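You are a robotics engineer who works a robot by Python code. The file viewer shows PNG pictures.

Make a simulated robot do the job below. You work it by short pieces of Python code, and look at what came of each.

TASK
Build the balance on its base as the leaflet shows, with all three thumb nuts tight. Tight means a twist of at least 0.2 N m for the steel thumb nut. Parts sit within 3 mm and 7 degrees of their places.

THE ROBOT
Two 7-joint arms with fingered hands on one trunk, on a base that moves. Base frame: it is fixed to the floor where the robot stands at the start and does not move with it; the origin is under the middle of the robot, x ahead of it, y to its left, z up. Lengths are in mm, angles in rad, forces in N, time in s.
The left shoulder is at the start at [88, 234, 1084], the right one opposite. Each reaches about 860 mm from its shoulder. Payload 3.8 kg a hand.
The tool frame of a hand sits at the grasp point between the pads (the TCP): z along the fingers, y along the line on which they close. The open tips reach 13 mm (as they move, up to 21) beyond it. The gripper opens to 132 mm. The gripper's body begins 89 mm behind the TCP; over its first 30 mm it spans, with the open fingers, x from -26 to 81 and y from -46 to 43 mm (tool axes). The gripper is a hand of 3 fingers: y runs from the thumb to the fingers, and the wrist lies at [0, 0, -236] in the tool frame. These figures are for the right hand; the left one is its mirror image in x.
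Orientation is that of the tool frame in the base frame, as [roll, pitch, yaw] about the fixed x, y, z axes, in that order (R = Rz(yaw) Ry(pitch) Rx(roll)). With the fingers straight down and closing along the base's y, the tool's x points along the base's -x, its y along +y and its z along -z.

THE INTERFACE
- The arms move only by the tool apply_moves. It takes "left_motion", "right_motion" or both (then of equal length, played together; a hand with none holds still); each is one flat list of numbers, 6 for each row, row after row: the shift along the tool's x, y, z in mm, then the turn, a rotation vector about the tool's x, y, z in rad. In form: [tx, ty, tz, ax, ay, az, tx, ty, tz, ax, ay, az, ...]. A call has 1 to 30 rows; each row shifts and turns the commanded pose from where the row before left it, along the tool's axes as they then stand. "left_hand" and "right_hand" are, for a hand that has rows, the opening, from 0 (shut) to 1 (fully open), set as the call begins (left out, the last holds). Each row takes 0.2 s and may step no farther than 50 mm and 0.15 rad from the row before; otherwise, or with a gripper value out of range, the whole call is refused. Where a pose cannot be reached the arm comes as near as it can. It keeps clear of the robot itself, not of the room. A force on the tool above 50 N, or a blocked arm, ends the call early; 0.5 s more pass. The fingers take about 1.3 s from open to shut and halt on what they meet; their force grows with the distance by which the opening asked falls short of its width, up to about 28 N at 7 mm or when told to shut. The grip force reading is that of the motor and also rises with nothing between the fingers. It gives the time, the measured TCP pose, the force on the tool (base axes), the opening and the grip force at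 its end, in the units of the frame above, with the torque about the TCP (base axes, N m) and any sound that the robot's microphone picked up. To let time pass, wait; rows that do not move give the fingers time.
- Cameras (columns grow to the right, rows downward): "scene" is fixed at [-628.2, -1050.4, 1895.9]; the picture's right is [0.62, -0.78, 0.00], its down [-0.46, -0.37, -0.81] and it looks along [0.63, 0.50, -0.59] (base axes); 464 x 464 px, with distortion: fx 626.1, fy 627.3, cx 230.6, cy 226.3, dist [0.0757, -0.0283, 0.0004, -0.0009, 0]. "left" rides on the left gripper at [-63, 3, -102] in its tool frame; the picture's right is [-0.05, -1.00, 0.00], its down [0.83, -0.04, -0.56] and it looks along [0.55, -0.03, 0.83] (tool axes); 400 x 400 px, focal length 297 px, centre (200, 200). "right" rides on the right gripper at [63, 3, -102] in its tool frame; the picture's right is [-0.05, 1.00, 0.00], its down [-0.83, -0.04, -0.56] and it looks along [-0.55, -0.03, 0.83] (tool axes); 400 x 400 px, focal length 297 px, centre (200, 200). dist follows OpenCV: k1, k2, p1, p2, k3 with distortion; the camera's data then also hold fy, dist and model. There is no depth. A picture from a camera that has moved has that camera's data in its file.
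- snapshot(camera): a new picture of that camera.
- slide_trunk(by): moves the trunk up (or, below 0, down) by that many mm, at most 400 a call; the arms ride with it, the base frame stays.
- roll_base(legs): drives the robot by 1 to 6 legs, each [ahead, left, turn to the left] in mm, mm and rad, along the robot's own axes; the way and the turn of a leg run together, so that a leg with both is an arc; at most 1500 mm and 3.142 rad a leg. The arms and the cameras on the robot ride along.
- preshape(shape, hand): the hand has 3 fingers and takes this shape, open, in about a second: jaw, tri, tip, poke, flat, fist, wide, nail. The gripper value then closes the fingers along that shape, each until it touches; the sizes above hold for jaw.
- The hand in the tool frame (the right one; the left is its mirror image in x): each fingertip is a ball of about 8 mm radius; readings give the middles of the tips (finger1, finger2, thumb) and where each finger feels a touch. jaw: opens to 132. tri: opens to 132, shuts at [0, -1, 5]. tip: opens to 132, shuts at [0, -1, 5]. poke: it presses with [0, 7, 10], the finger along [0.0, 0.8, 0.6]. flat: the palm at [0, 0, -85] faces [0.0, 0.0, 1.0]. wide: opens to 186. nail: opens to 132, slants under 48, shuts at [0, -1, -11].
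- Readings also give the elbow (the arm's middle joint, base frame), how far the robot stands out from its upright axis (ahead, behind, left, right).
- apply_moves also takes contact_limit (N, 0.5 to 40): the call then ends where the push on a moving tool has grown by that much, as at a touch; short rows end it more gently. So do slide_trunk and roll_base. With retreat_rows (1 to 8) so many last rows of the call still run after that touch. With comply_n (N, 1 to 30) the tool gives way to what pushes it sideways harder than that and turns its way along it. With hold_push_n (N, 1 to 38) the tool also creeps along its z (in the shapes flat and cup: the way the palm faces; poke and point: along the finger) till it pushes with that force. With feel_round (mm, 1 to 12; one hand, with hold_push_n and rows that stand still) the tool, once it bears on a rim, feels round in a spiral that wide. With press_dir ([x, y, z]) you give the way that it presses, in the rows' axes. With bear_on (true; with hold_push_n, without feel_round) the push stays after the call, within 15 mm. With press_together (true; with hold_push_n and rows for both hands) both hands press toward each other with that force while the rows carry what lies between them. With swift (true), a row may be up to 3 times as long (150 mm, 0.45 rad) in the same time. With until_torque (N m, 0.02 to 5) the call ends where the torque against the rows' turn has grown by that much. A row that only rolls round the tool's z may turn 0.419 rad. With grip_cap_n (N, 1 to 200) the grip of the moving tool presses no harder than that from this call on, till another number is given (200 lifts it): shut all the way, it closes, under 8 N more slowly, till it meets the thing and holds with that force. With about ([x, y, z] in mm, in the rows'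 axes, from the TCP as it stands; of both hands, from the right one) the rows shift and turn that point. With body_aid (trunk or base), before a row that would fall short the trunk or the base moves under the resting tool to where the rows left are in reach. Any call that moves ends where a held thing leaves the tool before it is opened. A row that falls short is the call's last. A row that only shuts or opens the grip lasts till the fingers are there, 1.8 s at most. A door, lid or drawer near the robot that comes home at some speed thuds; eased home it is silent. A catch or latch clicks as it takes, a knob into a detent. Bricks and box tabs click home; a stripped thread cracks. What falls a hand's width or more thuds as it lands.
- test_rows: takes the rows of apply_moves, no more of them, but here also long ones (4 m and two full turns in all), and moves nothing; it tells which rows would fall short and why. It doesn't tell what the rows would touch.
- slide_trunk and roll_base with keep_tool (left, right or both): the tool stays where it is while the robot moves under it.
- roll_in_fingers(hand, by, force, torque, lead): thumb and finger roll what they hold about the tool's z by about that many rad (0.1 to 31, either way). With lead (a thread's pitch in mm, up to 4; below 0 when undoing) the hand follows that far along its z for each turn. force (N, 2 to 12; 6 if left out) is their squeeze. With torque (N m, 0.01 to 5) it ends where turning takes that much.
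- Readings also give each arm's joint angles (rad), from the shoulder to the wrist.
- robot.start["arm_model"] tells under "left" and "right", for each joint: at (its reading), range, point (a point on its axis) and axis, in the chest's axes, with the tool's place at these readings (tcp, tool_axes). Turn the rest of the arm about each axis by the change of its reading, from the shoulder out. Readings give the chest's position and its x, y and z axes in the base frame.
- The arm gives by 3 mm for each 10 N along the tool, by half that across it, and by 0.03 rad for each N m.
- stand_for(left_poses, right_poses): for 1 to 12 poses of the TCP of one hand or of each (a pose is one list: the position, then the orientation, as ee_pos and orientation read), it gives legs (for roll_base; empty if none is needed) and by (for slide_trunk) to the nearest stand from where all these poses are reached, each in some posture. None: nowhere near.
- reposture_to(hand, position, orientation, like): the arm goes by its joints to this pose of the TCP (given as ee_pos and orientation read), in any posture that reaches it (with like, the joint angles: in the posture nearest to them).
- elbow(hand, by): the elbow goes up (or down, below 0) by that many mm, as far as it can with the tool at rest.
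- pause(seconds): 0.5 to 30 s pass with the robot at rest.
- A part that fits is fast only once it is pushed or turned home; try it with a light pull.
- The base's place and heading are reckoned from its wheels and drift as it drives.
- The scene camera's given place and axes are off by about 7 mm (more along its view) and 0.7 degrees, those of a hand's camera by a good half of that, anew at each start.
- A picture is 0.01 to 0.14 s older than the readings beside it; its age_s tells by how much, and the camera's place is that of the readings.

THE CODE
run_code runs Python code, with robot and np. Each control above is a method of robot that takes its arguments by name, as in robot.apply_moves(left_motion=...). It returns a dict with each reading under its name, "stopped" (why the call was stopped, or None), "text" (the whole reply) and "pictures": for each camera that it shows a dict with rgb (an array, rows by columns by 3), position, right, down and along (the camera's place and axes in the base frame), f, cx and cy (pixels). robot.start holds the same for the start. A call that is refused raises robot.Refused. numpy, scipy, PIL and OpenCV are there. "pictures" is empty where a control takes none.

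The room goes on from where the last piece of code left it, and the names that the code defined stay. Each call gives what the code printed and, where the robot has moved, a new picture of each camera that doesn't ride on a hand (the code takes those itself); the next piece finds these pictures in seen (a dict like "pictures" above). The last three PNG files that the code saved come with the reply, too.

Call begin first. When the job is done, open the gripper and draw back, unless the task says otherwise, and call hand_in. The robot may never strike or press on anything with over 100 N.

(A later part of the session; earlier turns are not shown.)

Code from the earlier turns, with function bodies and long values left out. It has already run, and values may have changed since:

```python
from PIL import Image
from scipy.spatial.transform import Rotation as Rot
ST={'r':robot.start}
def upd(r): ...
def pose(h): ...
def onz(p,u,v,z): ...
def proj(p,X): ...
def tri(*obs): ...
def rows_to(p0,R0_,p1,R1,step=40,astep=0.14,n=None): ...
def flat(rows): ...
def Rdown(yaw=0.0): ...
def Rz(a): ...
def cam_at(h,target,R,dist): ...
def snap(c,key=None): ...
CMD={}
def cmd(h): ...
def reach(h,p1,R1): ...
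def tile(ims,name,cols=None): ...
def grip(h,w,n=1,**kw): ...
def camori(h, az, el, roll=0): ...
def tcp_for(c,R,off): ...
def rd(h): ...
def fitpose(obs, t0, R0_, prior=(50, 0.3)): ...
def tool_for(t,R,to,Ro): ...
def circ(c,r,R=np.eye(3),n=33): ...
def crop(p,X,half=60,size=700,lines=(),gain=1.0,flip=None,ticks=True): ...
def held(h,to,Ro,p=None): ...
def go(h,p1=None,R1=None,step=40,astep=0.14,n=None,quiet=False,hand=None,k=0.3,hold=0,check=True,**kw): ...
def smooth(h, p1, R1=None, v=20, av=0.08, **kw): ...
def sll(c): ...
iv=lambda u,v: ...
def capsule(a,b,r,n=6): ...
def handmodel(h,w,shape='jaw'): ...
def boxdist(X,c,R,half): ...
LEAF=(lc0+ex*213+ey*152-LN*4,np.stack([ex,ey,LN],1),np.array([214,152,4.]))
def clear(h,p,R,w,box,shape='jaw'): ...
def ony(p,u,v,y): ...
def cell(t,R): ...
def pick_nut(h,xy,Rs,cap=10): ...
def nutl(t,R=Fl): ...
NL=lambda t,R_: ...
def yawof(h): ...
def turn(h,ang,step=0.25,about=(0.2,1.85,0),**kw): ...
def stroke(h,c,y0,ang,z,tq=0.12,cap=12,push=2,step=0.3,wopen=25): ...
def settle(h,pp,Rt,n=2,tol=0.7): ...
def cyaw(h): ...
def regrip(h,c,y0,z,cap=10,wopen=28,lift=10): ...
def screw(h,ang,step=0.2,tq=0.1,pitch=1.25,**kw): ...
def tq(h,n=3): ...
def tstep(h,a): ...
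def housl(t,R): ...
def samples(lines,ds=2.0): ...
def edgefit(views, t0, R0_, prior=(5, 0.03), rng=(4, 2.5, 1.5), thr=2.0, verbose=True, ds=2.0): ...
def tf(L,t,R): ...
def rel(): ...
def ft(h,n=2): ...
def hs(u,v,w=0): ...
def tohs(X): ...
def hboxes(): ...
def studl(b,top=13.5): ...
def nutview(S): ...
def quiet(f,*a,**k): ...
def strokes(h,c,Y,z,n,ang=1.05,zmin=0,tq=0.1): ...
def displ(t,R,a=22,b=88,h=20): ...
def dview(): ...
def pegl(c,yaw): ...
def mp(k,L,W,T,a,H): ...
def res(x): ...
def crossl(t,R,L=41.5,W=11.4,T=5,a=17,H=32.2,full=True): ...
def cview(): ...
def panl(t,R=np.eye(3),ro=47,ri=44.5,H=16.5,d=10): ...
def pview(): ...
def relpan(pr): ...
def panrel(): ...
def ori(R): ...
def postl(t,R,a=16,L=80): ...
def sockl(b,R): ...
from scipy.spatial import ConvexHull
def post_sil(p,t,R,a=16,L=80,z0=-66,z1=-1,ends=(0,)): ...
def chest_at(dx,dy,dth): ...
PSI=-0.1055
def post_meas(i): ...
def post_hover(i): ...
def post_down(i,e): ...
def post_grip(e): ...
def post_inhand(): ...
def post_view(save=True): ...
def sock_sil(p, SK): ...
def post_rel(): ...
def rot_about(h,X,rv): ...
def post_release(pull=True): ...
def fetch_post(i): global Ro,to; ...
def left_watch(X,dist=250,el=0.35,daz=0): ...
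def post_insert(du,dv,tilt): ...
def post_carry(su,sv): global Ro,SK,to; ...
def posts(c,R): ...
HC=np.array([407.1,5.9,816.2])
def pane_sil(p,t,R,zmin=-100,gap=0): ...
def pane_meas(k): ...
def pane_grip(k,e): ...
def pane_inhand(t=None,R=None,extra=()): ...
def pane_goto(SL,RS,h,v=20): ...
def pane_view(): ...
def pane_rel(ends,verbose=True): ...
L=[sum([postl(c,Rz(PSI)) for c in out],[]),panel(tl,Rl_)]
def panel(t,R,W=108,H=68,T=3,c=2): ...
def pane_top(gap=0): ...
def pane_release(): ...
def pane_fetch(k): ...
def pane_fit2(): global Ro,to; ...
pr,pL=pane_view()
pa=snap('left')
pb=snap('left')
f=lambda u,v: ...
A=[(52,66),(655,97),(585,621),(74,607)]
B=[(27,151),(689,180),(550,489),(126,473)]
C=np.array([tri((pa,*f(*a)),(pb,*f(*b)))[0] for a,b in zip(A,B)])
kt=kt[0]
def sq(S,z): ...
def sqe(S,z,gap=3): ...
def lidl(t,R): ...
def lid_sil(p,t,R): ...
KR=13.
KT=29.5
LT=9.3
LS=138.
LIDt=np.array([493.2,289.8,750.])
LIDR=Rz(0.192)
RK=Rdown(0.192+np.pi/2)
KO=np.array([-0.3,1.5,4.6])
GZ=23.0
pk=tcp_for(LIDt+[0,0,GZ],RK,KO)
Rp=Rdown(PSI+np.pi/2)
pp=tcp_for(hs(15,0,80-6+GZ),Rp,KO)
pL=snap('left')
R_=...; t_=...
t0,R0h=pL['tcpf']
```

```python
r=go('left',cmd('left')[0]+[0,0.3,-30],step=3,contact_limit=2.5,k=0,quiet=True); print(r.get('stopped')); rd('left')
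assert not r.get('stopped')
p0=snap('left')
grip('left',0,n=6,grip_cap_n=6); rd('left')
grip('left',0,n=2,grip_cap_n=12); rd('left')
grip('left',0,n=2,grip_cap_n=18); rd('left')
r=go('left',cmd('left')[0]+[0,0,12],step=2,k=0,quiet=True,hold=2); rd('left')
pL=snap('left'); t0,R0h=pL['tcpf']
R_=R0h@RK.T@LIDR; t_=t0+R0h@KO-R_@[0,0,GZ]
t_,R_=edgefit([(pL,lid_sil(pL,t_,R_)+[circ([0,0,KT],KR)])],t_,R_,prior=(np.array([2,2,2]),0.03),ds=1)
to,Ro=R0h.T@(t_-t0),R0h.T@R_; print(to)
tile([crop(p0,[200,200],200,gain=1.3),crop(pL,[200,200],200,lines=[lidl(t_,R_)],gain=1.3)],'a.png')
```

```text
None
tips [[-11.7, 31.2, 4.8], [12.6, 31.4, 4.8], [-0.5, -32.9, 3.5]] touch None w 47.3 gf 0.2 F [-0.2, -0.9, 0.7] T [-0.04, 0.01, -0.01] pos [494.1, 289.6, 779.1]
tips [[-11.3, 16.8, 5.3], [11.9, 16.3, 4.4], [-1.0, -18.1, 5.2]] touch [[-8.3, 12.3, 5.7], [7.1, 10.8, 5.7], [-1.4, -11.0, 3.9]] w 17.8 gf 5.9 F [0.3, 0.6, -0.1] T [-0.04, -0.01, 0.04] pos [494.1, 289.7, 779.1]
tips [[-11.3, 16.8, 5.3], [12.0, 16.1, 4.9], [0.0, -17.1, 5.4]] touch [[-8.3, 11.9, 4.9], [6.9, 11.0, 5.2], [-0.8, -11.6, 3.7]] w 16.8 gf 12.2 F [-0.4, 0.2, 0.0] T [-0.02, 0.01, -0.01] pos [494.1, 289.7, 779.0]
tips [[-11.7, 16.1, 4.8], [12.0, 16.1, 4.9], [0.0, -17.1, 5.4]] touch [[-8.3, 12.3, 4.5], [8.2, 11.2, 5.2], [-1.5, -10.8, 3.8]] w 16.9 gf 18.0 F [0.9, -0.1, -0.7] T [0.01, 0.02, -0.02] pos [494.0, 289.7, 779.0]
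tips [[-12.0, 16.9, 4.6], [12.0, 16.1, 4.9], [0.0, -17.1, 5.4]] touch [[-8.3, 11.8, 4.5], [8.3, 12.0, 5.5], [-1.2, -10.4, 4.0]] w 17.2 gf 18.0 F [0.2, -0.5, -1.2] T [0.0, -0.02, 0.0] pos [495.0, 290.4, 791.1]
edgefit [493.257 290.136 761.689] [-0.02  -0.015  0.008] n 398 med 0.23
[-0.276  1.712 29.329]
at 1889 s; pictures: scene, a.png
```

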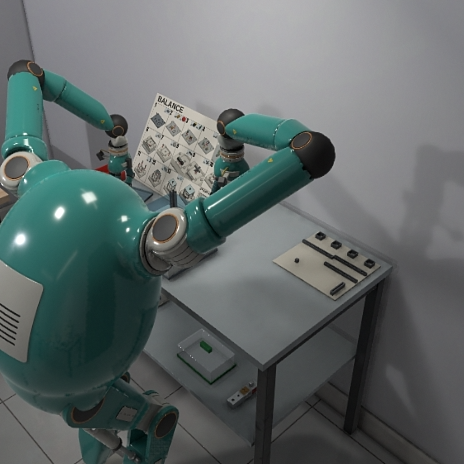

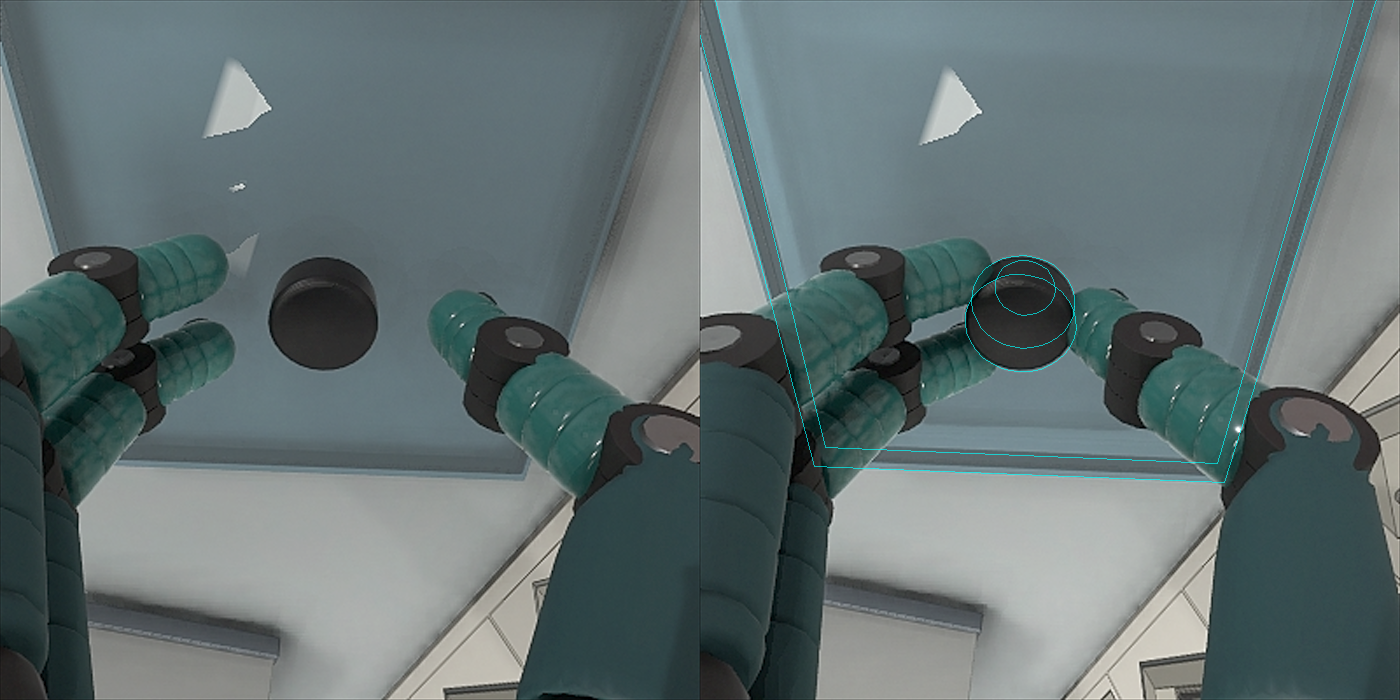

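```python
smooth('left',[485,288,860],v=12)
smooth('left',[455,250,965],Rdown(PSI+np.pi/2),v=15)
TGT=hs(15,0,74); RT=Rz(PSI)
for az in (np.pi/2,1.1,0.8,0.5,0.2,0.0):
    Rr=camori('right',PSI+az,0.15); pr_=cam_at('right',hs(15,0,82),Rr,290)
    print(az,pr_,clear('right',pr_,Rr,132,(hs(15,0,60),RT,np.array([72,72,60]))),reach('right',pr_,Rr))
```

```text
left pos [484.5, 288.4, 860.5] ori [-3.141, -0.003, -1.382] F [-0.3, 0.2, -1.6] T [0.03, 0.01, -0.02] w 17.2 gf 18.6
left pos [455.6, 250.3, 967.1] ori [-3.141, -0.001, -1.67] F [-0.8, 0.5, -0.6] T [0.03, 0.0, 0.03] w 17.2 gf 18.3
1.5707963267948966 [ 398.776 -162.946  919.417] (76.3, array([-12.,  74.,   5.])) (True, 'every row is in reach')
1.1 [ 325.433 -134.207  919.417] (68.0, array([-12.,  74.,   5.])) (False, 'right hand would fall short: row 1 (row 1: joint 4 at its end (1 is at the shoulder); short by 100.0 mm and 0.681 rad; the last pose is in reach with the trunk moved by -250.0 mm; with body_aid the robot looks for a place from which the rows are in reach)')
0.8 [288.81  -99.478 919.417] (85.4, array([-12.,  74.,   5.])) (False, 'right hand would fall short: row 1 (row 1: joint 4 at its end (1 is at the shoulder); short by 137.0 mm and 0.628 rad; the last pose is in reach with the trunk moved by -250.0 mm; with body_aid the robot looks for a place from which the rows are in reach)')
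0.5 [264.085 -55.476 919.417] (69.9, array([ -0., -74.,   4.])) (False, 'right hand would fall short: row 1 (row 1: joint 1, 4 at its end (1 is at the shoulder); short by 168.0 mm and 0.593 rad; no clear posture reaches the last pose from here; it does with the base 100.0 mm ahead and 0.0 to the left and the trunk moved by -300.0; with body_aid the robot looks for a place from which the rows are in reach)')
0.2 [253.467  -6.133 919.417] (72.9, array([ -0., -74.,   4.])) (False, 'right hand would fall short: row 1 (row 1: joint 1, 4, 7 at its end (1 is at the shoulder); short by 201.0 mm and 0.646 rad; no clear posture reaches the last pose from here; it does with the base -100.0 mm ahead and 0.0 to the left and the trunk moved by -150.0; with body_aid the robot looks for a place from which the rows are in reach)')
0.0 [254.75   27.561 919.417] (76.3, array([-12.,  74.,   5.])) (False, 'right hand would fall short: row 1 (row 1: joint 1, 7 at its end (1 is at the shoulder); short by 228.0 mm and 0.733 rad; no clear posture reaches the last pose from here; it does with the base -100.0 mm ahead and 0.0 to the left and the trunk moved by -150.0; with body_aid the robot looks for a place from which the rows are in reach)')
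at 1894 s; pictures: scene
```

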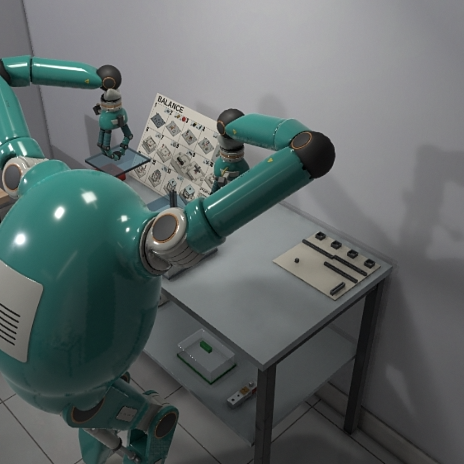

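```python
def right_watch(az,el=0.15,dist=290):
    Rr=camori('right',PSI+az,el); pr_=cam_at('right',hs(15,0,82),Rr,dist)
    c=clear('right',pr_,Rr,132,(hs(15,0,60),RT,np.array([72,72,60])))[0]; c2=clear('right',pr_,Rr,132,LEAF)[0]; print('right to',pr_,c,c2); assert min(c,c2)>20
    smooth('right',pr_,Rr,v=20)
def lid_goto(h,v=15,d=(0,0,0)):
    pt,Rt=tool_for(TGT+[0,0,h]+np.array(d),RT,to,Ro); smooth('left',pt,Rt,v=v,av=0.08)
grip('right',132,n=2)
right_watch(np.pi/2)
# the lid's frame is square: take the turn that lies nearest the housing's
t_,R_=held('left',to,Ro); print(Rot.from_matrix(RT.T@R_).as_rotvec())
smooth('left',[424,4,966],v=15)
pL=snap('left'); pr=snap('right'); t_,R_=held('left',to,Ro,pL)
L=[posts(HC,RT),lidl(t_,R_)]
tile([crop(pL,[200,200],200,lines=L,gain=1.3),crop(pr,hs(15,0,95),125,lines=L,gain=1.3)],'a.png')
```

```text
right to [ 398.776 -162.946  919.417] 76.3 207.3
right pos [400.2, -163.4, 919.9] ori [-3.134, 0.827, -1.672] F [0.4, -1.0, 0.7] T [0.02, -0.03, -0.02] w 131.6 gf 0.1
[-0.023 -0.011  0.014]
Traceback (most recent call last):
  File "code249", line 11, in <module>
    smooth('left',[424,4,966],v=15)
    ~~~~~~^^^^^^^^^^^^^^^^^^^^^^^^^
  File "code32", line 32, in smooth
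    if not ok: raise Halt(t)
               ^^^^^^^^^^^^^
Halt: left hand would fall short: row 1 (row 1: joint 2 at its end (1 is at the shoulder); short by 45.0 mm and 0.0 rad; another posture of the arm reaches the last pose; with body_aid the robot looks for a place from which the rows are in reach)
at 1902 s; pictures: scene
```

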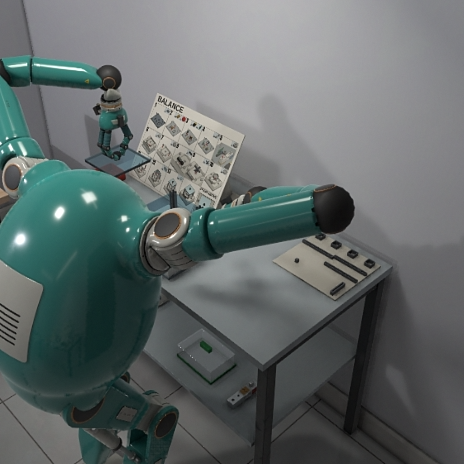

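```python
print(ST['last']['text'][:2500])
am=robot.start['arm_model']['left']; print([ (np.round(j['range'],2)) for j in (am['joints'] if 'joints' in am else am)] if True else '')
for yaw in (PSI+np.pi/2,PSI,PSI+np.pi):
    for z in (966,950,920):
        print(round(yaw,2),z,reach('left',[424,4,z],Rdown(yaw)))
```

```text
clock: 1902.0
left_ee_pos: [455.7, 250.5, 966.8]
left_orientation: [-3.141, -0.001, -1.67]
left_force: [0.1, -0.3, -1.4]
left_torque: [-0.01, -0.03, -0.02]
left_grip_width: 16.7
left_grip_force: 17.9
left_shape: jaw
left_fingertips: [[-11.9, 15.7, 4.6], [12.0, 16.1, 4.9], [0.0, -17.1, 5.4]]
left_touch: [[-8.5, 11.8, 4.4], [7.5, 11.2, 4.9], [-0.3, -10.0, 4.6]]
left_joint angles: [-0.052, 2.161, 0.623, 2.004, -1.079, 1.398, 0.599]
left_elbow: [210.6, 420.9, 1240.1]
right_ee_pos: [400.2, -163.4, 919.9]
right_orientation: [-3.134, 0.827, -1.672]
right_force: [0.4, -1.0, 0.7]
right_torque: [0.02, -0.03, -0.02]
right_grip_width: 131.6
right_grip_force: 0.1
right_shape: jaw
right_fingertips: [[11.8, 74.3, 5.2], [-12.0, 74.4, 5.5], [-0.1, -74.7, 4.2]]
right_joint angles: [2.494, 1.581, -2.241, 2.498, -1.082, 0.298, 0.976]
right_elbow: [271.5, -578.3, 1219.0]
right joints allow a turn about the tool's z of: [2.443, -4.189]
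trunk travel left (down, up): [-386.0, 95.0]
robot x, y, heading: [43.4, -82.2, -0.005]
stands out: [470.0, 280.0, 581.0, 571.0]
chest position: [85.0, -81.2, 1087.7]
chest axes: [[0.9029, -0.0011, -0.4299], [0.0012, 1.0, -0.0001], [0.4299, -0.0005, 0.9029]]
Traceback (most recent call last):
  File "code250", line 2, in <module>
    am=robot.start['arm_model']['left']; print([ (np.round(j['range'],2)) for j in (am['joints'] if 'joints' in am else am)] if True else '')
                                                           ~^^^^^^^^^
TypeError: string indices must be integers, not 'str'
at 1902 s; pictures: none, as the robot has not moved
```

```python
am=robot.start['arm_model']['left']; print({k:am[k] for k in am if k in('range','at')})
for yaw in (PSI+np.pi/2,PSI,PSI+np.pi):
    for z in (966,950,920):
        print(round(yaw,2),z,reach('left',[424,4,z],Rdown(yaw)))
```

```text
{'at': [2.13209, 0.58311, -1.09589, 1.65003, -1.40412, 1.7928, -0.00227], 'range': [[-1.15192, 2.96706], [-0.40143, 2.56563], [-2.56563, 2.56563], [0.03491, 2.51327], [-2.86234, 2.86234], [-2.00713, 2.00713], [-3.00197, 3.00197]]}
1.47 966 (False, 'left hand would fall short: row 1 (row 1: joint 2 at its end (1 is at the shoulder); short by 45.0 mm and 0.0 rad; another posture of the arm reaches the last pose; with body_aid the robot looks for a place from which the rows are in reach)')
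1.47 950 (False, 'left hand would fall short: row 1 (row 1: joint 2 at its end (1 is at the shoulder); short by 46.0 mm and 0.0 rad; another posture of the arm reaches the last pose; with body_aid the robot looks for a place from which the rows are in reach)')
1.47 920 (False, 'left hand would fall short: row 1 (row 1: joint 2 at its end (1 is at the shoulder); short by 50.0 mm and 0.0 rad; another posture of the arm reaches the last pose; with body_aid the robot looks for a place from which the rows are in reach)')
-0.11 966 (False, 'left hand would fall short: row 1 (row 1: joint 2 at its end (1 is at the shoulder); short by 45.0 mm and 0.279 rad; another posture of the arm reaches the last pose; with body_aid the robot looks for a place from which the rows are in reach)')
-0.11 950 (False, 'left hand would fall short: row 1 (row 1: joint 2 at its end (1 is at the shoulder); short by 46.0 mm and 0.279 rad; another posture of the arm reaches the last pose; with body_aid the robot looks for a place from which the rows are in reach)')
-0.11 920 (False, 'left hand would fall short: row 1 (row 1: joint 2 at its end (1 is at the shoulder); short by 49.0 mm and 0.297 rad; another posture of the arm reaches the last pose; with body_aid the robot looks for a place from which the rows are in reach)')
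3.04 966 (False, 'left hand would fall short: row 1 (row 1: joint 2 at its end (1 is at the shoulder); short by 45.0 mm and 0.279 rad; another posture of the arm reaches the last pose; with body_aid the robot looks for a place from which the rows are in reach)')
3.04 950 (False, 'left hand would fall short: row 1 (row 1: joint 2 at its end (1 is at the shoulder); short by 46.0 mm and 0.279 rad; another posture of the arm reaches the last pose; with body_aid the robot looks for a place from which the rows are in reach)')
3.04 920 (False, 'left hand would fall short: row 1 (row 1: joint 2 at its end (1 is at the shoulder); short by 50.0 mm and 0.297 rad; another posture of the arm reaches the last pose; with body_aid the robot looks for a place from which the rows are in reach)')
at 1902 s; pictures: scene
```

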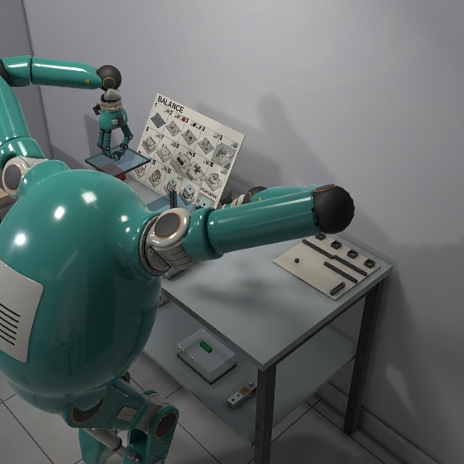

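```python
p0,R0_=cmd('left')
r=robot.test_rows(left_motion=flat(rows_to(p0,R0_,np.array([424,4,966.]),R0_,n=20))); print(r['text'][:500])
r=upd(robot.elbow(hand='left',by=-60)); print(r.get('stopped'),r['left_joint angles'] if 'left_joint angles' in r else [l for l in r['text'].split('\n') if 'left_joint' in l or 'left_elbow' in l]); CMD.pop('left',None); rd('left')
print(reach('left',[424,4,966],cmd('left')[1]))
```

```text
left hand would fall short: row 17, 18, 19, 20 (row 17: joint 2 at its end (1 is at the shoulder); short by 7.0 mm and 0.0 rad; another posture of the arm reaches the last pose; with body_aid the robot looks for a place from which the rows are in reach)
left fingertips at the last pose, as now bent (base frame): [[409.0, 18.0, 961.0], [408.0, -6.0, 961.0], [441.0, 2.0, 962.0]]
None [-1.101, 2.075, 1.78, 1.981, -1.265, 1.606, 0.684]
tips [[-11.9, 15.7, 4.6], [12.0, 16.1, 4.9], [0.0, -17.1, 5.4]] touch [[-8.5, 11.8, 4.4], [7.5, 11.2, 4.9], [-0.3, -10.0, 4.6]] w 16.7 gf 17.9 F [0.1, -0.3, -1.4] T [-0.01, -0.03, -0.02] pos [455.7, 250.5, 966.8]
(False, 'left hand would fall short: row 1 (row 1: joint 2 at its end (1 is at the shoulder); short by 45.0 mm and 0.0 rad; another posture of the arm reaches the last pose; with body_aid the robot looks for a place from which the rows are in reach)')
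at 1904 s; pictures: scene
```

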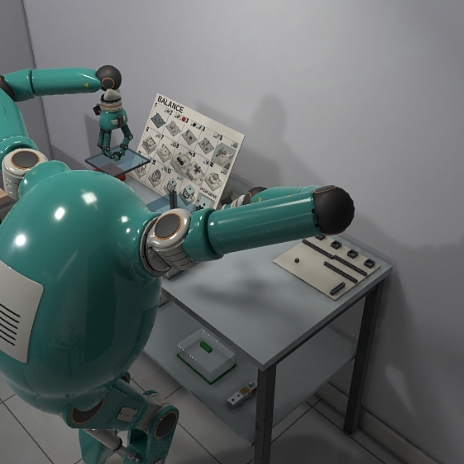

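```python
R=cmd('left')[1]
for dy in (50,70,90,110):
    print(dy,[reach('left',[424,4+dy,z],R)[0] for z in (966,940,915)])
print([l for l in ST['last']['text'].split('\n') if 'stands' in l or 'robot x' in l])
```

```text
50 [True, True, True]
70 [True, True, True]
90 [True, True, True]
110 [True, True, True]
['robot x, y, heading: [43.4, -82.2, -0.005]', 'stands out: [470.0, 280.0, 581.0, 571.0]']
at 1904 s; pictures: scene
```

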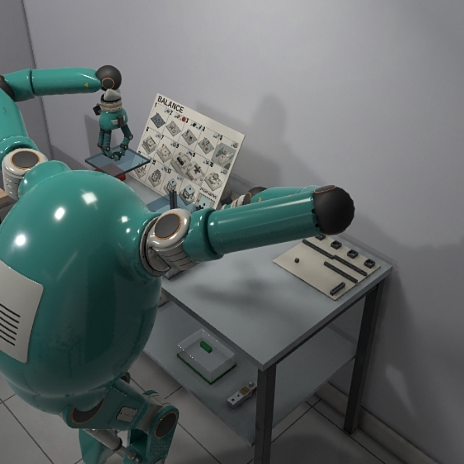

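```python
r=upd(robot.roll_base(legs=[[0,-90,0]])); CMD.clear(); print(r.get('stopped'),[l for l in r['text'].split('\n') if 'robot x' in l]); rd('left'); rd('right')
print(reach('left',[424,4,966],Rdown(PSI+np.pi/2)))
Rr=camori('right',PSI+np.pi/2,0.15); print(reach('right',cam_at('right',hs(15,0,82),Rr,290),Rr))
pL=snap('left'); pr=snap('right'); t_,R_=held('left',to,Ro,pL)
L=[posts(HC,RT),lidl(t_,R_)]
tile([crop(pL,[200,200],200,lines=L,gain=1.3),crop(pr,hs(15,0,95),125,lines=L,gain=1.3)],'a.png')
```

```text
None ['robot x, y, heading: [49.6, -171.0, -0.001]']
tips [[-11.9, 15.7, 4.6], [12.0, 16.1, 4.9], [0.0, -17.1, 5.4]] touch [[-8.5, 11.8, 4.4], [7.5, 11.2, 4.9], [-0.3, -10.0, 4.6]] w 16.7 gf 17.9 F [0.1, -0.3, -1.4] T [-0.01, -0.03, -0.02] pos [455.7, 250.5, 966.8]
tips [[11.8, 74.3, 5.2], [-12.0, 74.4, 5.5], [-0.1, -74.7, 4.2]] touch None w 131.6 gf 0.1 F [0.4, -1.0, 0.7] T [0.02, -0.03, -0.02] pos [400.2, -163.4, 919.9]
(True, 'every row is in reach')
(True, 'every row is in reach')
at 1906 s; pictures: scene, a.png
```

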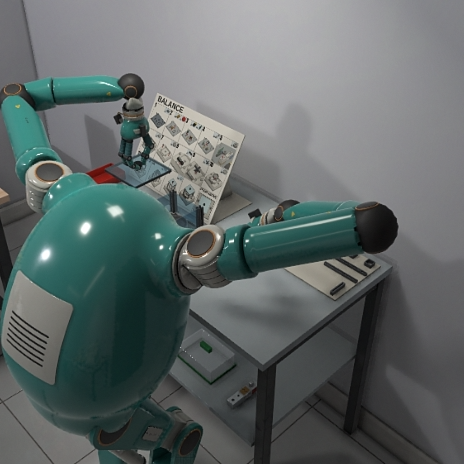

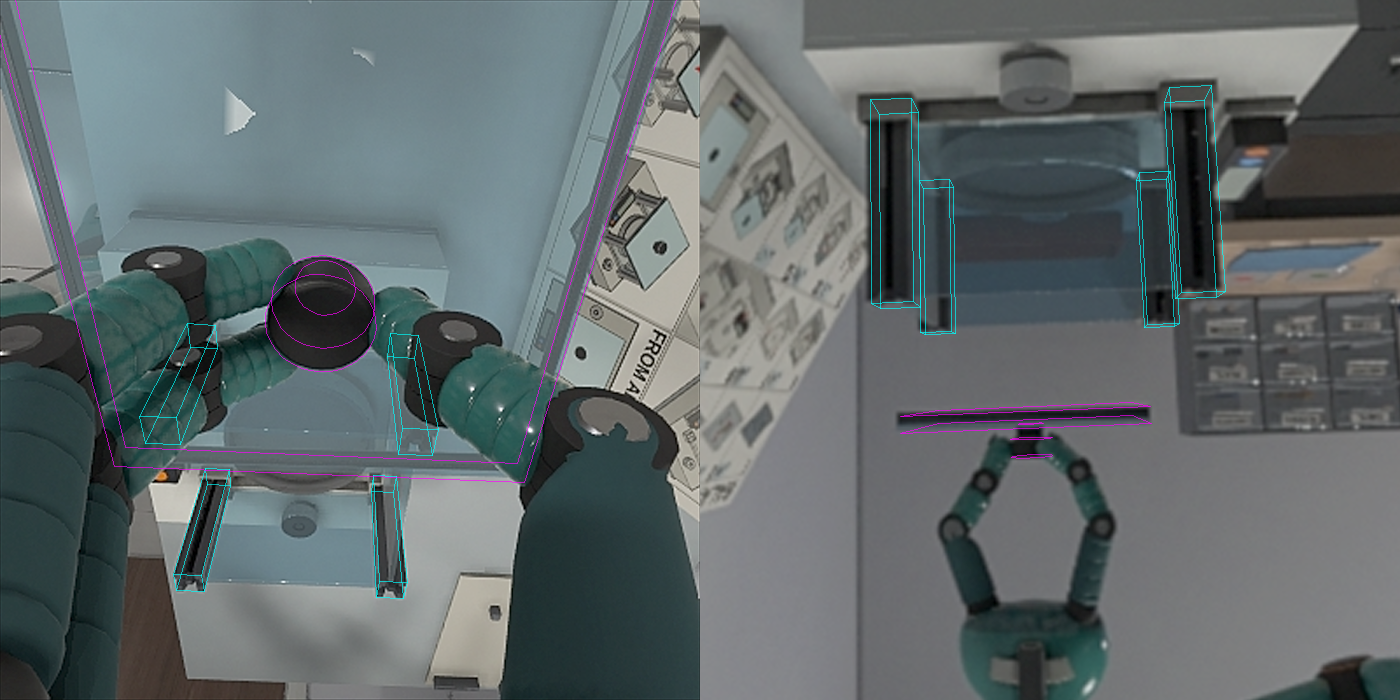

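```python
ST['last']=r; print(pose('left')[0],pose('right')[0])
right_watch(np.pi/2,dist=285)
smooth('left',[424,4,966],Rdown(PSI+np.pi/2),v=12)
pL=snap('left'); pr=snap('right'); t_,R_=held('left',to,Ro,pL)
L=[posts(HC,RT),lidl(t_,R_)]
tile([crop(pL,[200,200],200,lines=L,gain=1.3),crop(pr,hs(15,0,85),115,lines=L,gain=1.3)],'a.png')
print([l for l in ST['last']['text'].split('\n') if 'joint angles' in l])
```

```text
[454.1 160.3 966.5] [ 400.  -252.6  919.2]
right to [ 399.443 -158.047  918.672] 71.4 203.3
right pos [398.7, -158.1, 919.4] ori [3.139, 0.832, -1.675] F [1.0, 0.9, 1.3] T [-0.02, -0.02, 0.03] w 131.6 gf 0.0
left pos [425.7, 3.8, 965.2] ori [-3.139, 0.001, -1.678] F [-1.0, 0.2, -0.6] T [0.01, -0.01, -0.02] w 16.6 gf 18.1
['left_joint angles: [-0.756, 2.417, 1.553, 2.112, -1.152, 1.475, 1.138]', 'right_joint angles: [2.337, 1.243, -1.937, 2.47, -1.934, 0.286, 2.059]']
at 1913 s; pictures: scene, a.png
```

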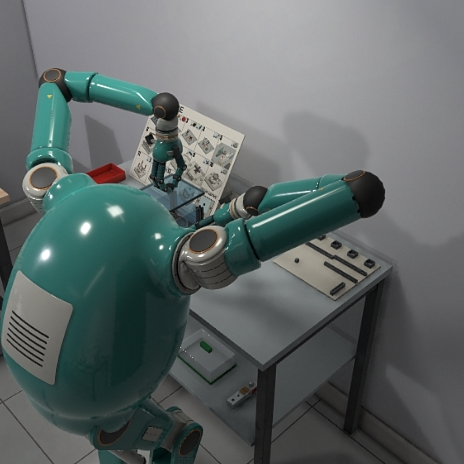

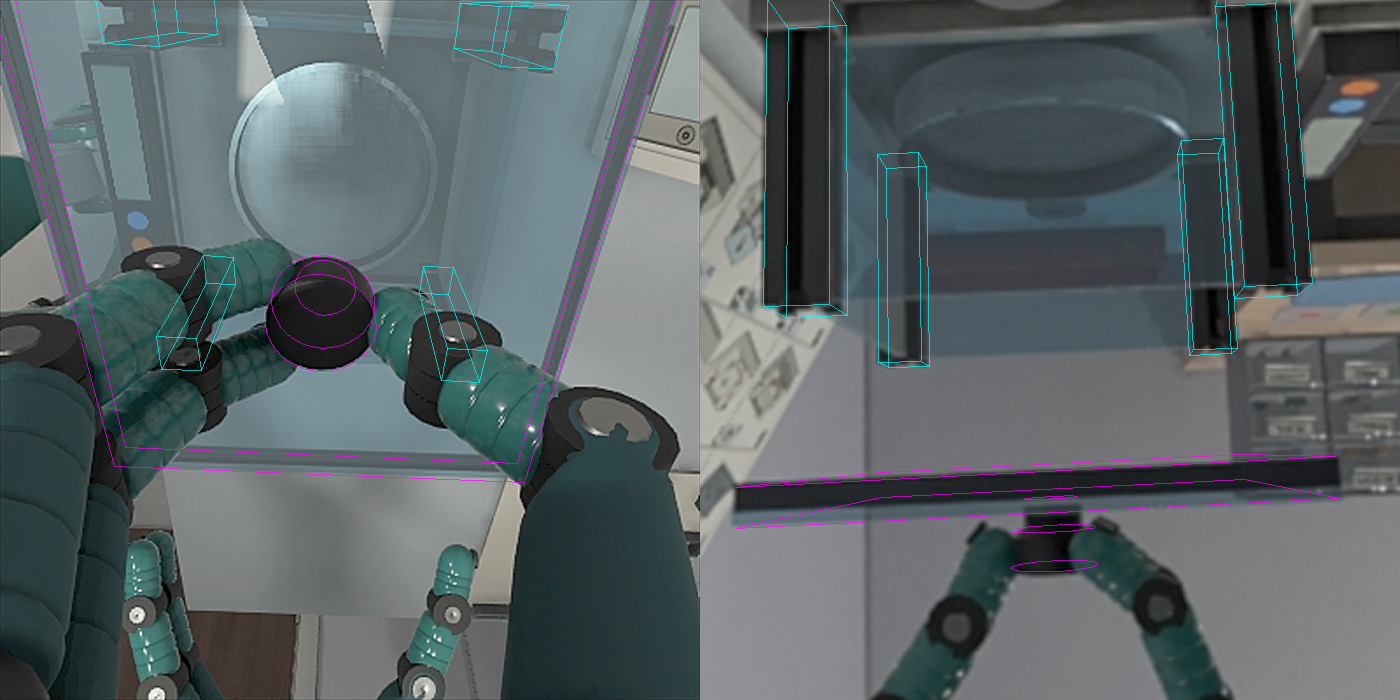

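```python
def lid_hull(p,t,R,gap=2):
    h=LS/2; C=np.array([[sx*h,sy*h,z] for z in (0,LT) for sx,sy in [(1,1),(1,-1),(-1,-1),(-1,1)]],float)
    uv=proj(p,C@R.T+t); hv=list(ConvexHull(uv).vertices); out=[]
    for i,j in zip(hv,hv[1:]+hv[:1]):
        A,B=C[i],C[j]
        if abs(i-j)==4: out+=[np.array([[A[0],A[1],1],[A[0],A[1],5.5]])]*6
        elif A[2]==B[2]:
            d=(B-A)/LS
            if A[2]==0: out.append(np.array([A+d*gap,B-d*gap]))
            else: out+=[np.array([A+d*gap,A+d*38]),np.array([B-d*gap,B-d*38])]
    return out
def lidL(p):
    top=sqe(LS,LT); t,R=held('left',to,Ro,p); L=[]
    # keep only stretches that the fingers do not hide
    for a in top:
        X=np.linspace(a[0],a[1],67); uv=proj(p,X@R.T+t); ok=(uv[:,1]<165)|((uv[:,1]>255)&(uv[:,0]>85)&(uv[:,0]<270))
        if ok.sum()>3: L.append(np.array([X[ok][0],X[ok][-1]]))
    return L+[circ([0,0,KT],KR)[:]]
def posts_sil(p,t,R,which,z0=-50):
    L=[]
    for a,b in which:
        c=np.array([58*a,58*b,0.]); L+=[l+c for l in post_sil(p,t+R@c,R,z0=z0)]
    return L
t_,R_=held('left',to,Ro,pL)
t2,R2=edgefit([(pL,lidL(pL)),(pr,lid_hull(pr,t_,R_))],t_,R_,prior=(2,0.03),ds=1); print(t_,Rot.from_matrix(RT.T@R2).as_rotvec())
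t3,R3=edgefit([(pr,lid_hull(pr,t_,R_))],t_,R_,prior=(2,0.03),ds=1); print(Rot.from_matrix(RT.T@R3).as_rotvec())
PT=hs(15,0,80)
tp,Rp_=edgefit([(pr,posts_sil(pr,PT,RT,[(1,-1),(-1,-1),(1,1),(-1,1)]))],PT,RT,prior=(3,0.01),ds=1); print(PT)
tile([crop(pL,[200,200],200,lines=[lidl(t2,R2)],gain=1.3),crop(pr,hs(15,0,85),115,lines=[lidl(t2,R2),posts(tp-Rp_@[15,0,80],Rp_)],gain=1.3)],'a.png')
```

```text
edgefit [424.      4.172 937.78 ] [0.018 0.005 0.004] n 758 med 0.17
[423.366   3.408 936.781] [-0.003 -0.007  0.01 ]
edgefit [423.416   1.987 937.726] [ 0.018  0.005 -0.01 ] n 522 med 0.12
[-0.003 -0.007 -0.004]
edgefit [422.114   2.79  895.893] [-0.001  0.002  0.   ] n 459 med 0.21
[422.017   4.32  896.2  ]
at 1913 s; pictures: a.png
```

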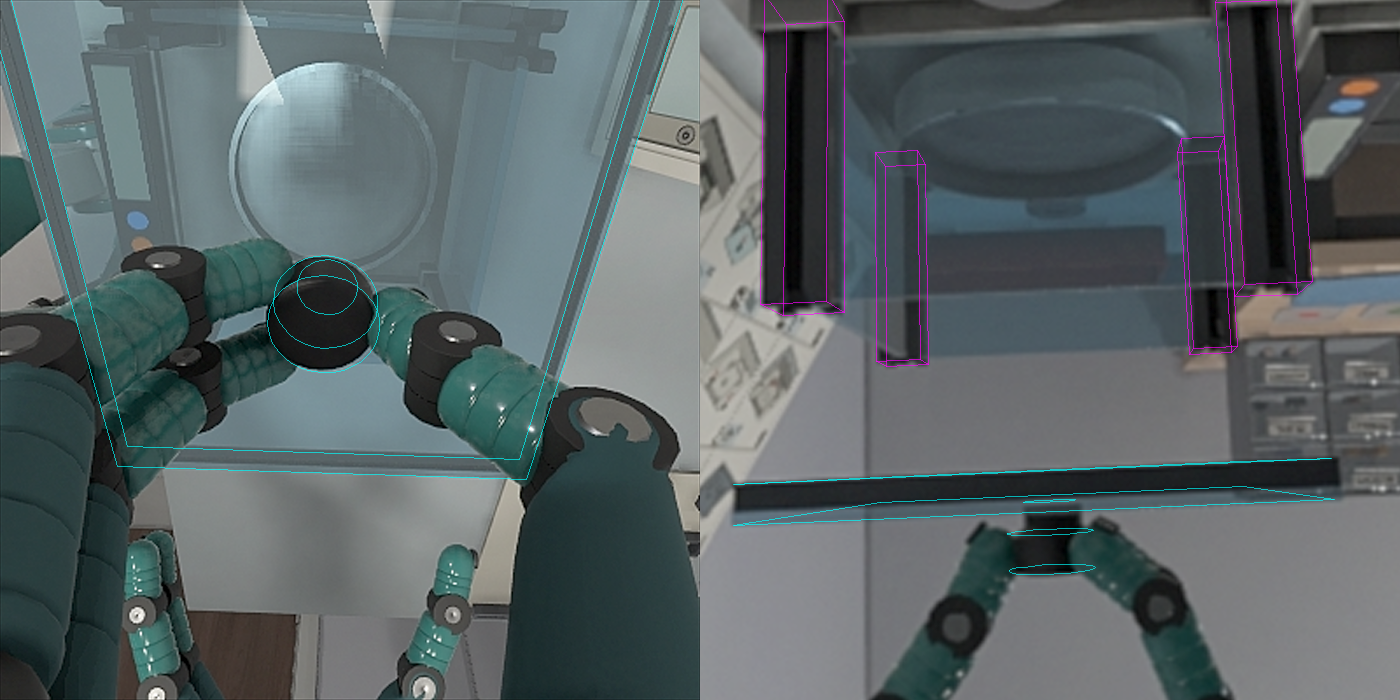

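```python
t0,R0h=pL['tcpf']; R2b=RT@Rot.from_rotvec([-0.003,-0.007,0.006]).as_matrix()
to,Ro=R0h.T@(np.array([423.6,3.4,937.7])-t0),R0h.T@R2b; print(to)
lid_goto(14,v=6)
def lid_rel(name='a.png'):
    pL=snap('left'); pr=snap('right'); t_,R_=held('left',to,Ro,pL); PT=hs(15,0,80)
    t3,R3=edgefit([(pr,lid_hull(pr,t_,R_))],t_,R_,prior=(2,np.array([0.01,0.02,0.01])),ds=1)
    tp,Rp_=edgefit([(pr,[l for l in posts_sil(pr,PT,RT,[(1,-1),(-1,-1)]) ]+[l for l in posts_sil(pr,PT,RT,[(1,1),(-1,1)]) if l[0][2]<-5])],PT,RT,prior=(3,0.01),ds=1)
    print('right cam: lid - post tops',RT.T@(t3-tp),Rot.from_matrix(Rp_.T@R3).as_rotvec())
    tl,Rl=edgefit([(pL,lidL(pL))],t_,R_,prior=(np.array([2,2,0.7]),np.array([0.004,0.004,0.02])),ds=1)
    tile([crop(pL,[200,200],200,lines=[lidl(tl,Rl),posts(HC,RT)],gain=1.5),crop(pr,hs(15,0,75),115,lines=[lidl(t3,R3),posts(tp-Rp_@[15,0,80],Rp_)],gain=1.3),
          crop(pr,hs(73,-62,82),22,gain=1.6),crop(pr,hs(-43,-62,82),22,gain=1.6)],name,2)
    return pL,pr,t3,R3,tp,Rp_,tl,Rl
pL,pr,t3,R3,tp,Rp_,tl,Rl=lid_rel()
```

```text
[-0.294  1.475 28.41 ]
left pos [424.4, 3.9, 932.4] ori [3.139, 0.005, -1.681] F [0.6, 0.1, -1.7] T [0.02, 0.01, -0.02] w 16.6 gf 18.4
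edgefit [421.545   2.414 904.032] [-0.008  0.001  0.011] n 341 med 0.16
edgefit [422.03    2.92  895.888] [-0.002  0.001  0.   ] n 364 med 0.19
right cam: lid - post tops [-0.429 -0.554  8.144] [-0.005 -0.002  0.011]
edgefit [422.785   4.487 903.581] [-0.006  0.002  0.004] n 275 med 0.25
at 1915 s; pictures: scene, a.png
```

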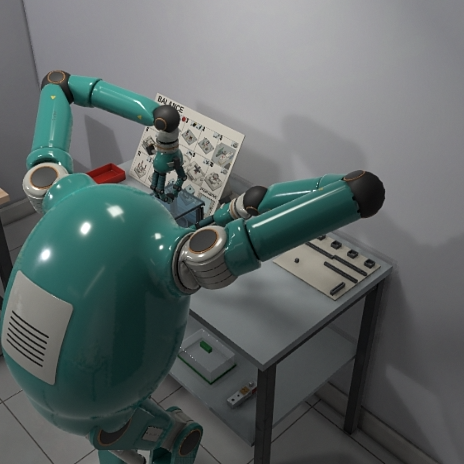

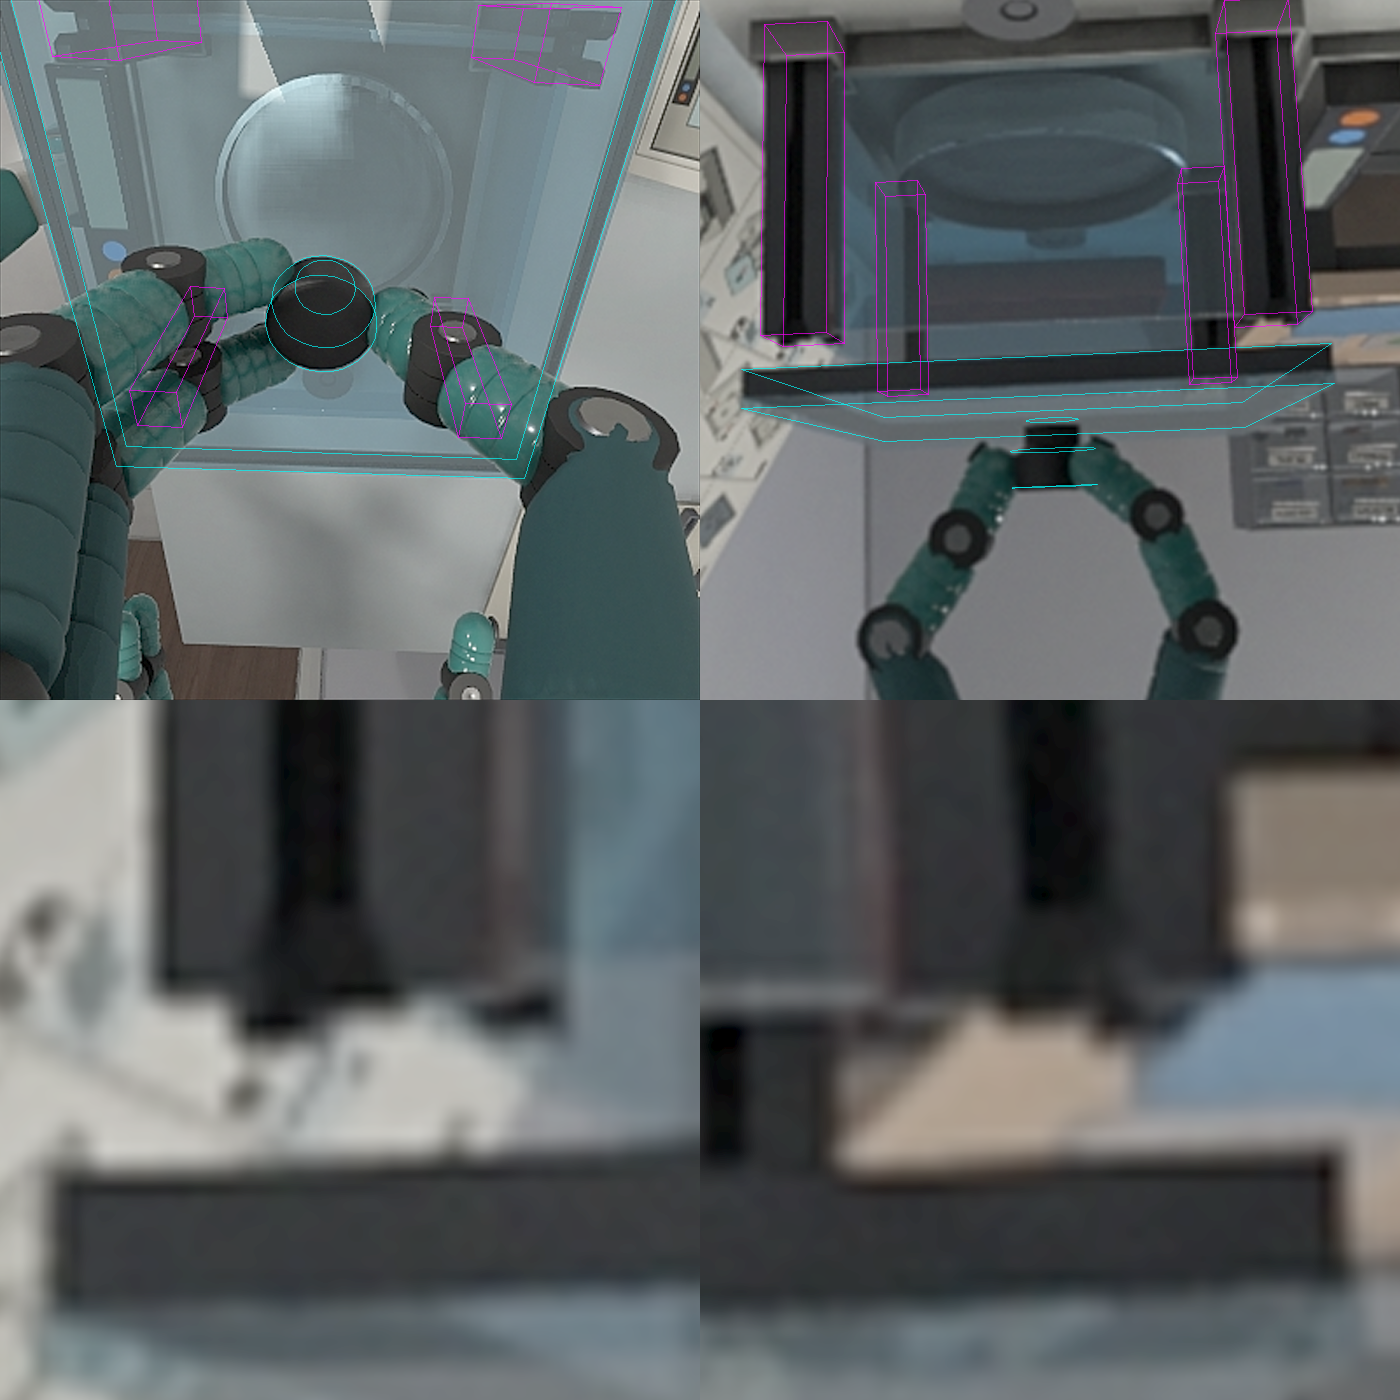

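```python
def frameL():
    L=[]
    for a in (-1,1):
        c=np.array([58*a,58,0.])
        for sx in (-1,1):
            for sy in (-1,1):
                k=c+[sx*8,sy*8,0]
                if sy<0: L+=[np.array([k-[sx*0.6,0,0],k-[sx*3.2,0,0]])]*4
                if sx==a: L+=[np.array([k-[0,sy*0.6,0],k-[0,sy*3.2,0]])]*4
    L+=[np.array([[-25,-59.5,-2],[25,-59.5,-2]]),np.array([[59.5,0,-2],[59.5,45,-2]]),np.array([[-45,56.5,-2],[45,56.5,-2]])]
    return L
PT=hs(15,0,80)
tq,Rq=edgefit([(pL,frameL())],PT,RT,prior=(np.array([2,2,0.7]),np.array([0.004,0.004,0.02])),ds=1,thr=1.0,rng=(3,2,1.5))
print('left cam: lid - post tops',RT.T@(tl-tq),Rot.from_matrix(Rq.T@Rl).as_rotvec())
L=[lidl(tl,Rl),tf(frameL(),tq,Rq)]
def cc(X,h):
    im=crop(pL,X,h,gain=1.0); a=np.array(im).astype(float); lo,hi=np.percentile(a,[2,98]); 
    im2=crop(pL,X,h,lines=L); b=np.array(im2).astype(float); m=np.abs(b-a).sum(2)>20
    o=np.clip((a-lo)/(hi-lo)*255,0,255); o[m]=b[m]; return Image.fromarray(o.astype(np.uint8))
tile([cc([45,30],45),cc([335,35],45),cc([190,245],70),cc([330,150],70)],'a.png',2)
```

```text
edgefit [421.608   4.488 897.078] [-0.001  0.001 -0.007] n 221 med 0.24
left cam: lid - post tops [1.17  0.123 6.503] [-0.005 -0.     0.011]
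at 1915 s; pictures: a.png
```

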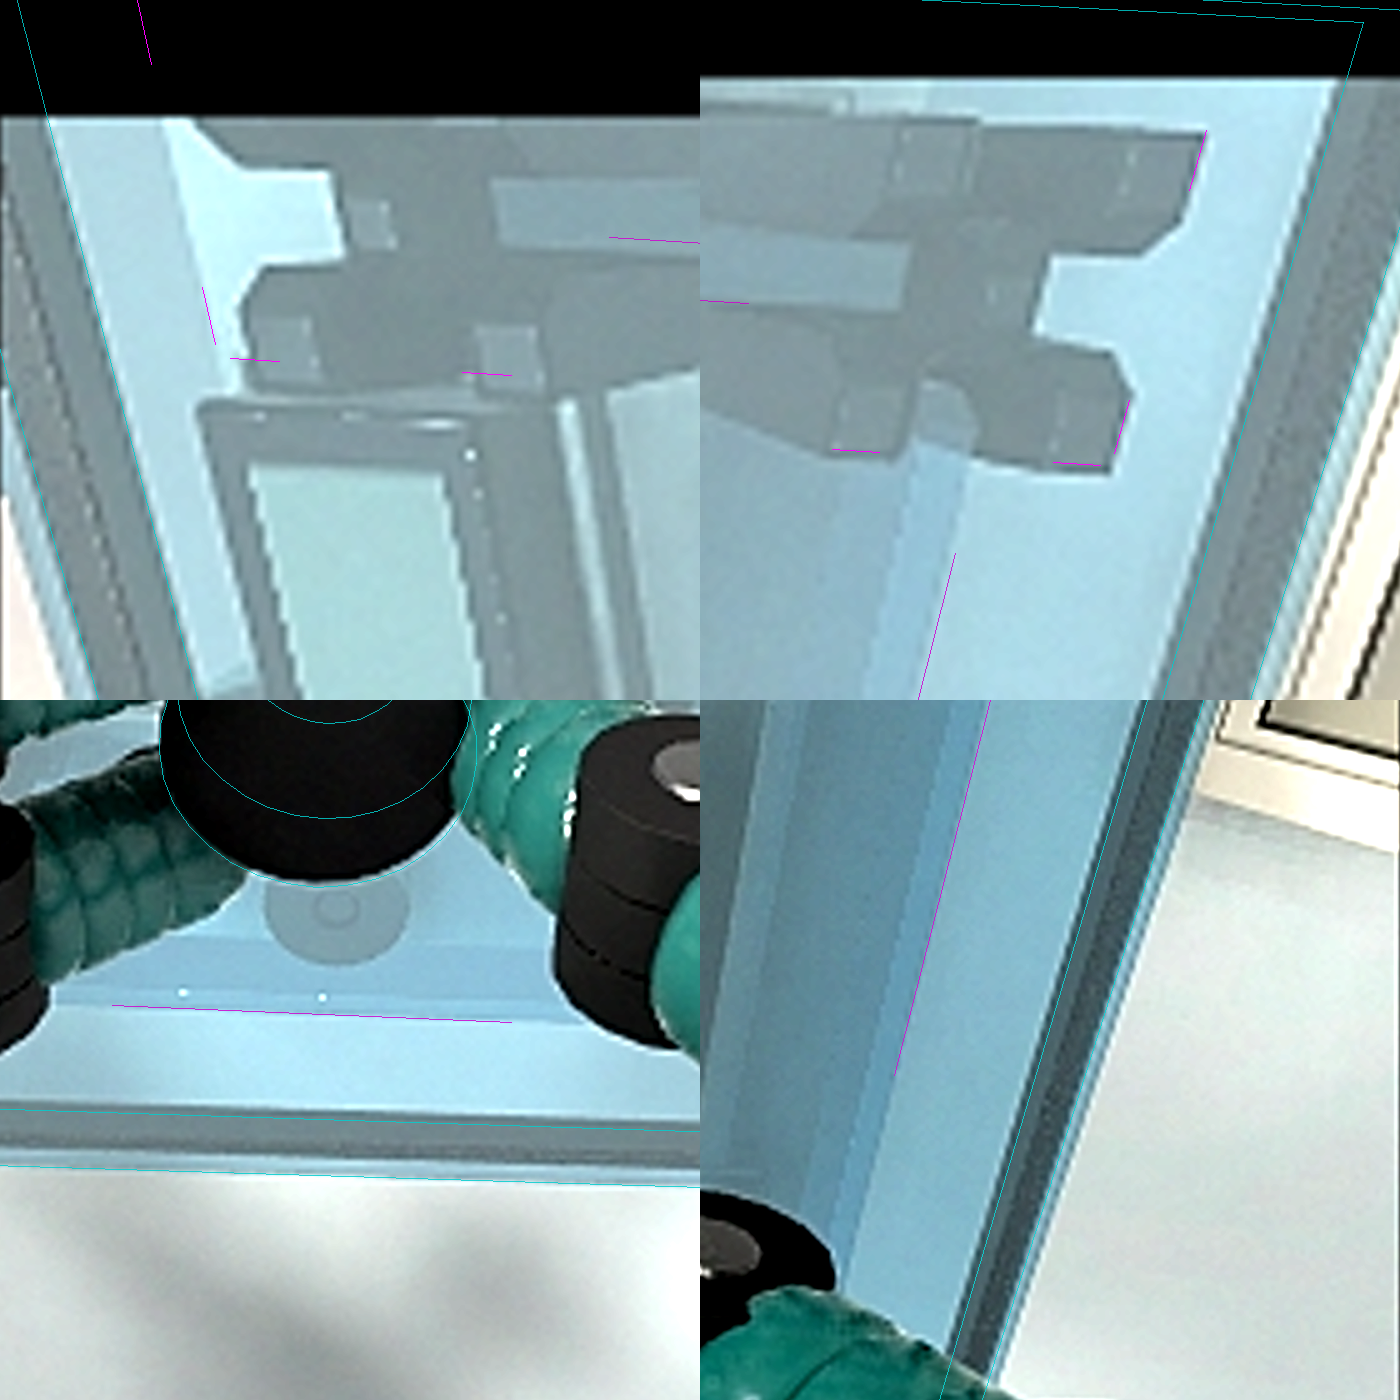

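```python
obs=[(pL,[-66,50,0],31.8,34.5),(pL,[-50,50,0],69.8,35.8),(pL,[66,50,0],342.7,50.8),(pL,[50,50,0],306.5,48.7),(pL,[66,66,0],354.9,7.0),(pL,[50,66,0],315.7,5.2)]
tq,Rq=fitpose(obs,PT,RT,prior=(5,np.array([0.003,0.003,0.05])))
print('left cam: lid - post tops',RT.T@(tl-tq),Rot.from_matrix(Rq.T@Rl).as_rotvec())
tq,Rq=edgefit([(pL,frameL())],tq,Rq,prior=(np.array([1,1,0.7]),np.array([0.004,0.004,0.02])),ds=1,thr=1.0,rng=(2,1.5))
print('left cam: lid - post tops',RT.T@(tl-tq),Rot.from_matrix(Rq.T@Rl).as_rotvec())
L=[lidl(tl,Rl),tf(frameL(),tq,Rq)]
tile([cc([45,30],45),cc([335,35],45),cc([190,245],70),cc([330,150],70)],'a.png',2)
```

```text
fit [422.345   3.512 895.926  -0.      0.001  -0.002] res [-0.2 -0.4  0.4  0.4  0.1  0.4 -0.6  0.5  0.3 -0.2 -0.  -0.7]
left cam: lid - post tops [0.335 1.016 7.655] [-0.005 -0.     0.007]
edgefit [421.776   4.216 896.87 ] [0.001 0.    0.002] n 198 med 0.21
left cam: lid - post tops [0.974 0.375 6.711] [-0.006 -0.001  0.005]
at 1915 s; pictures: a.png
```

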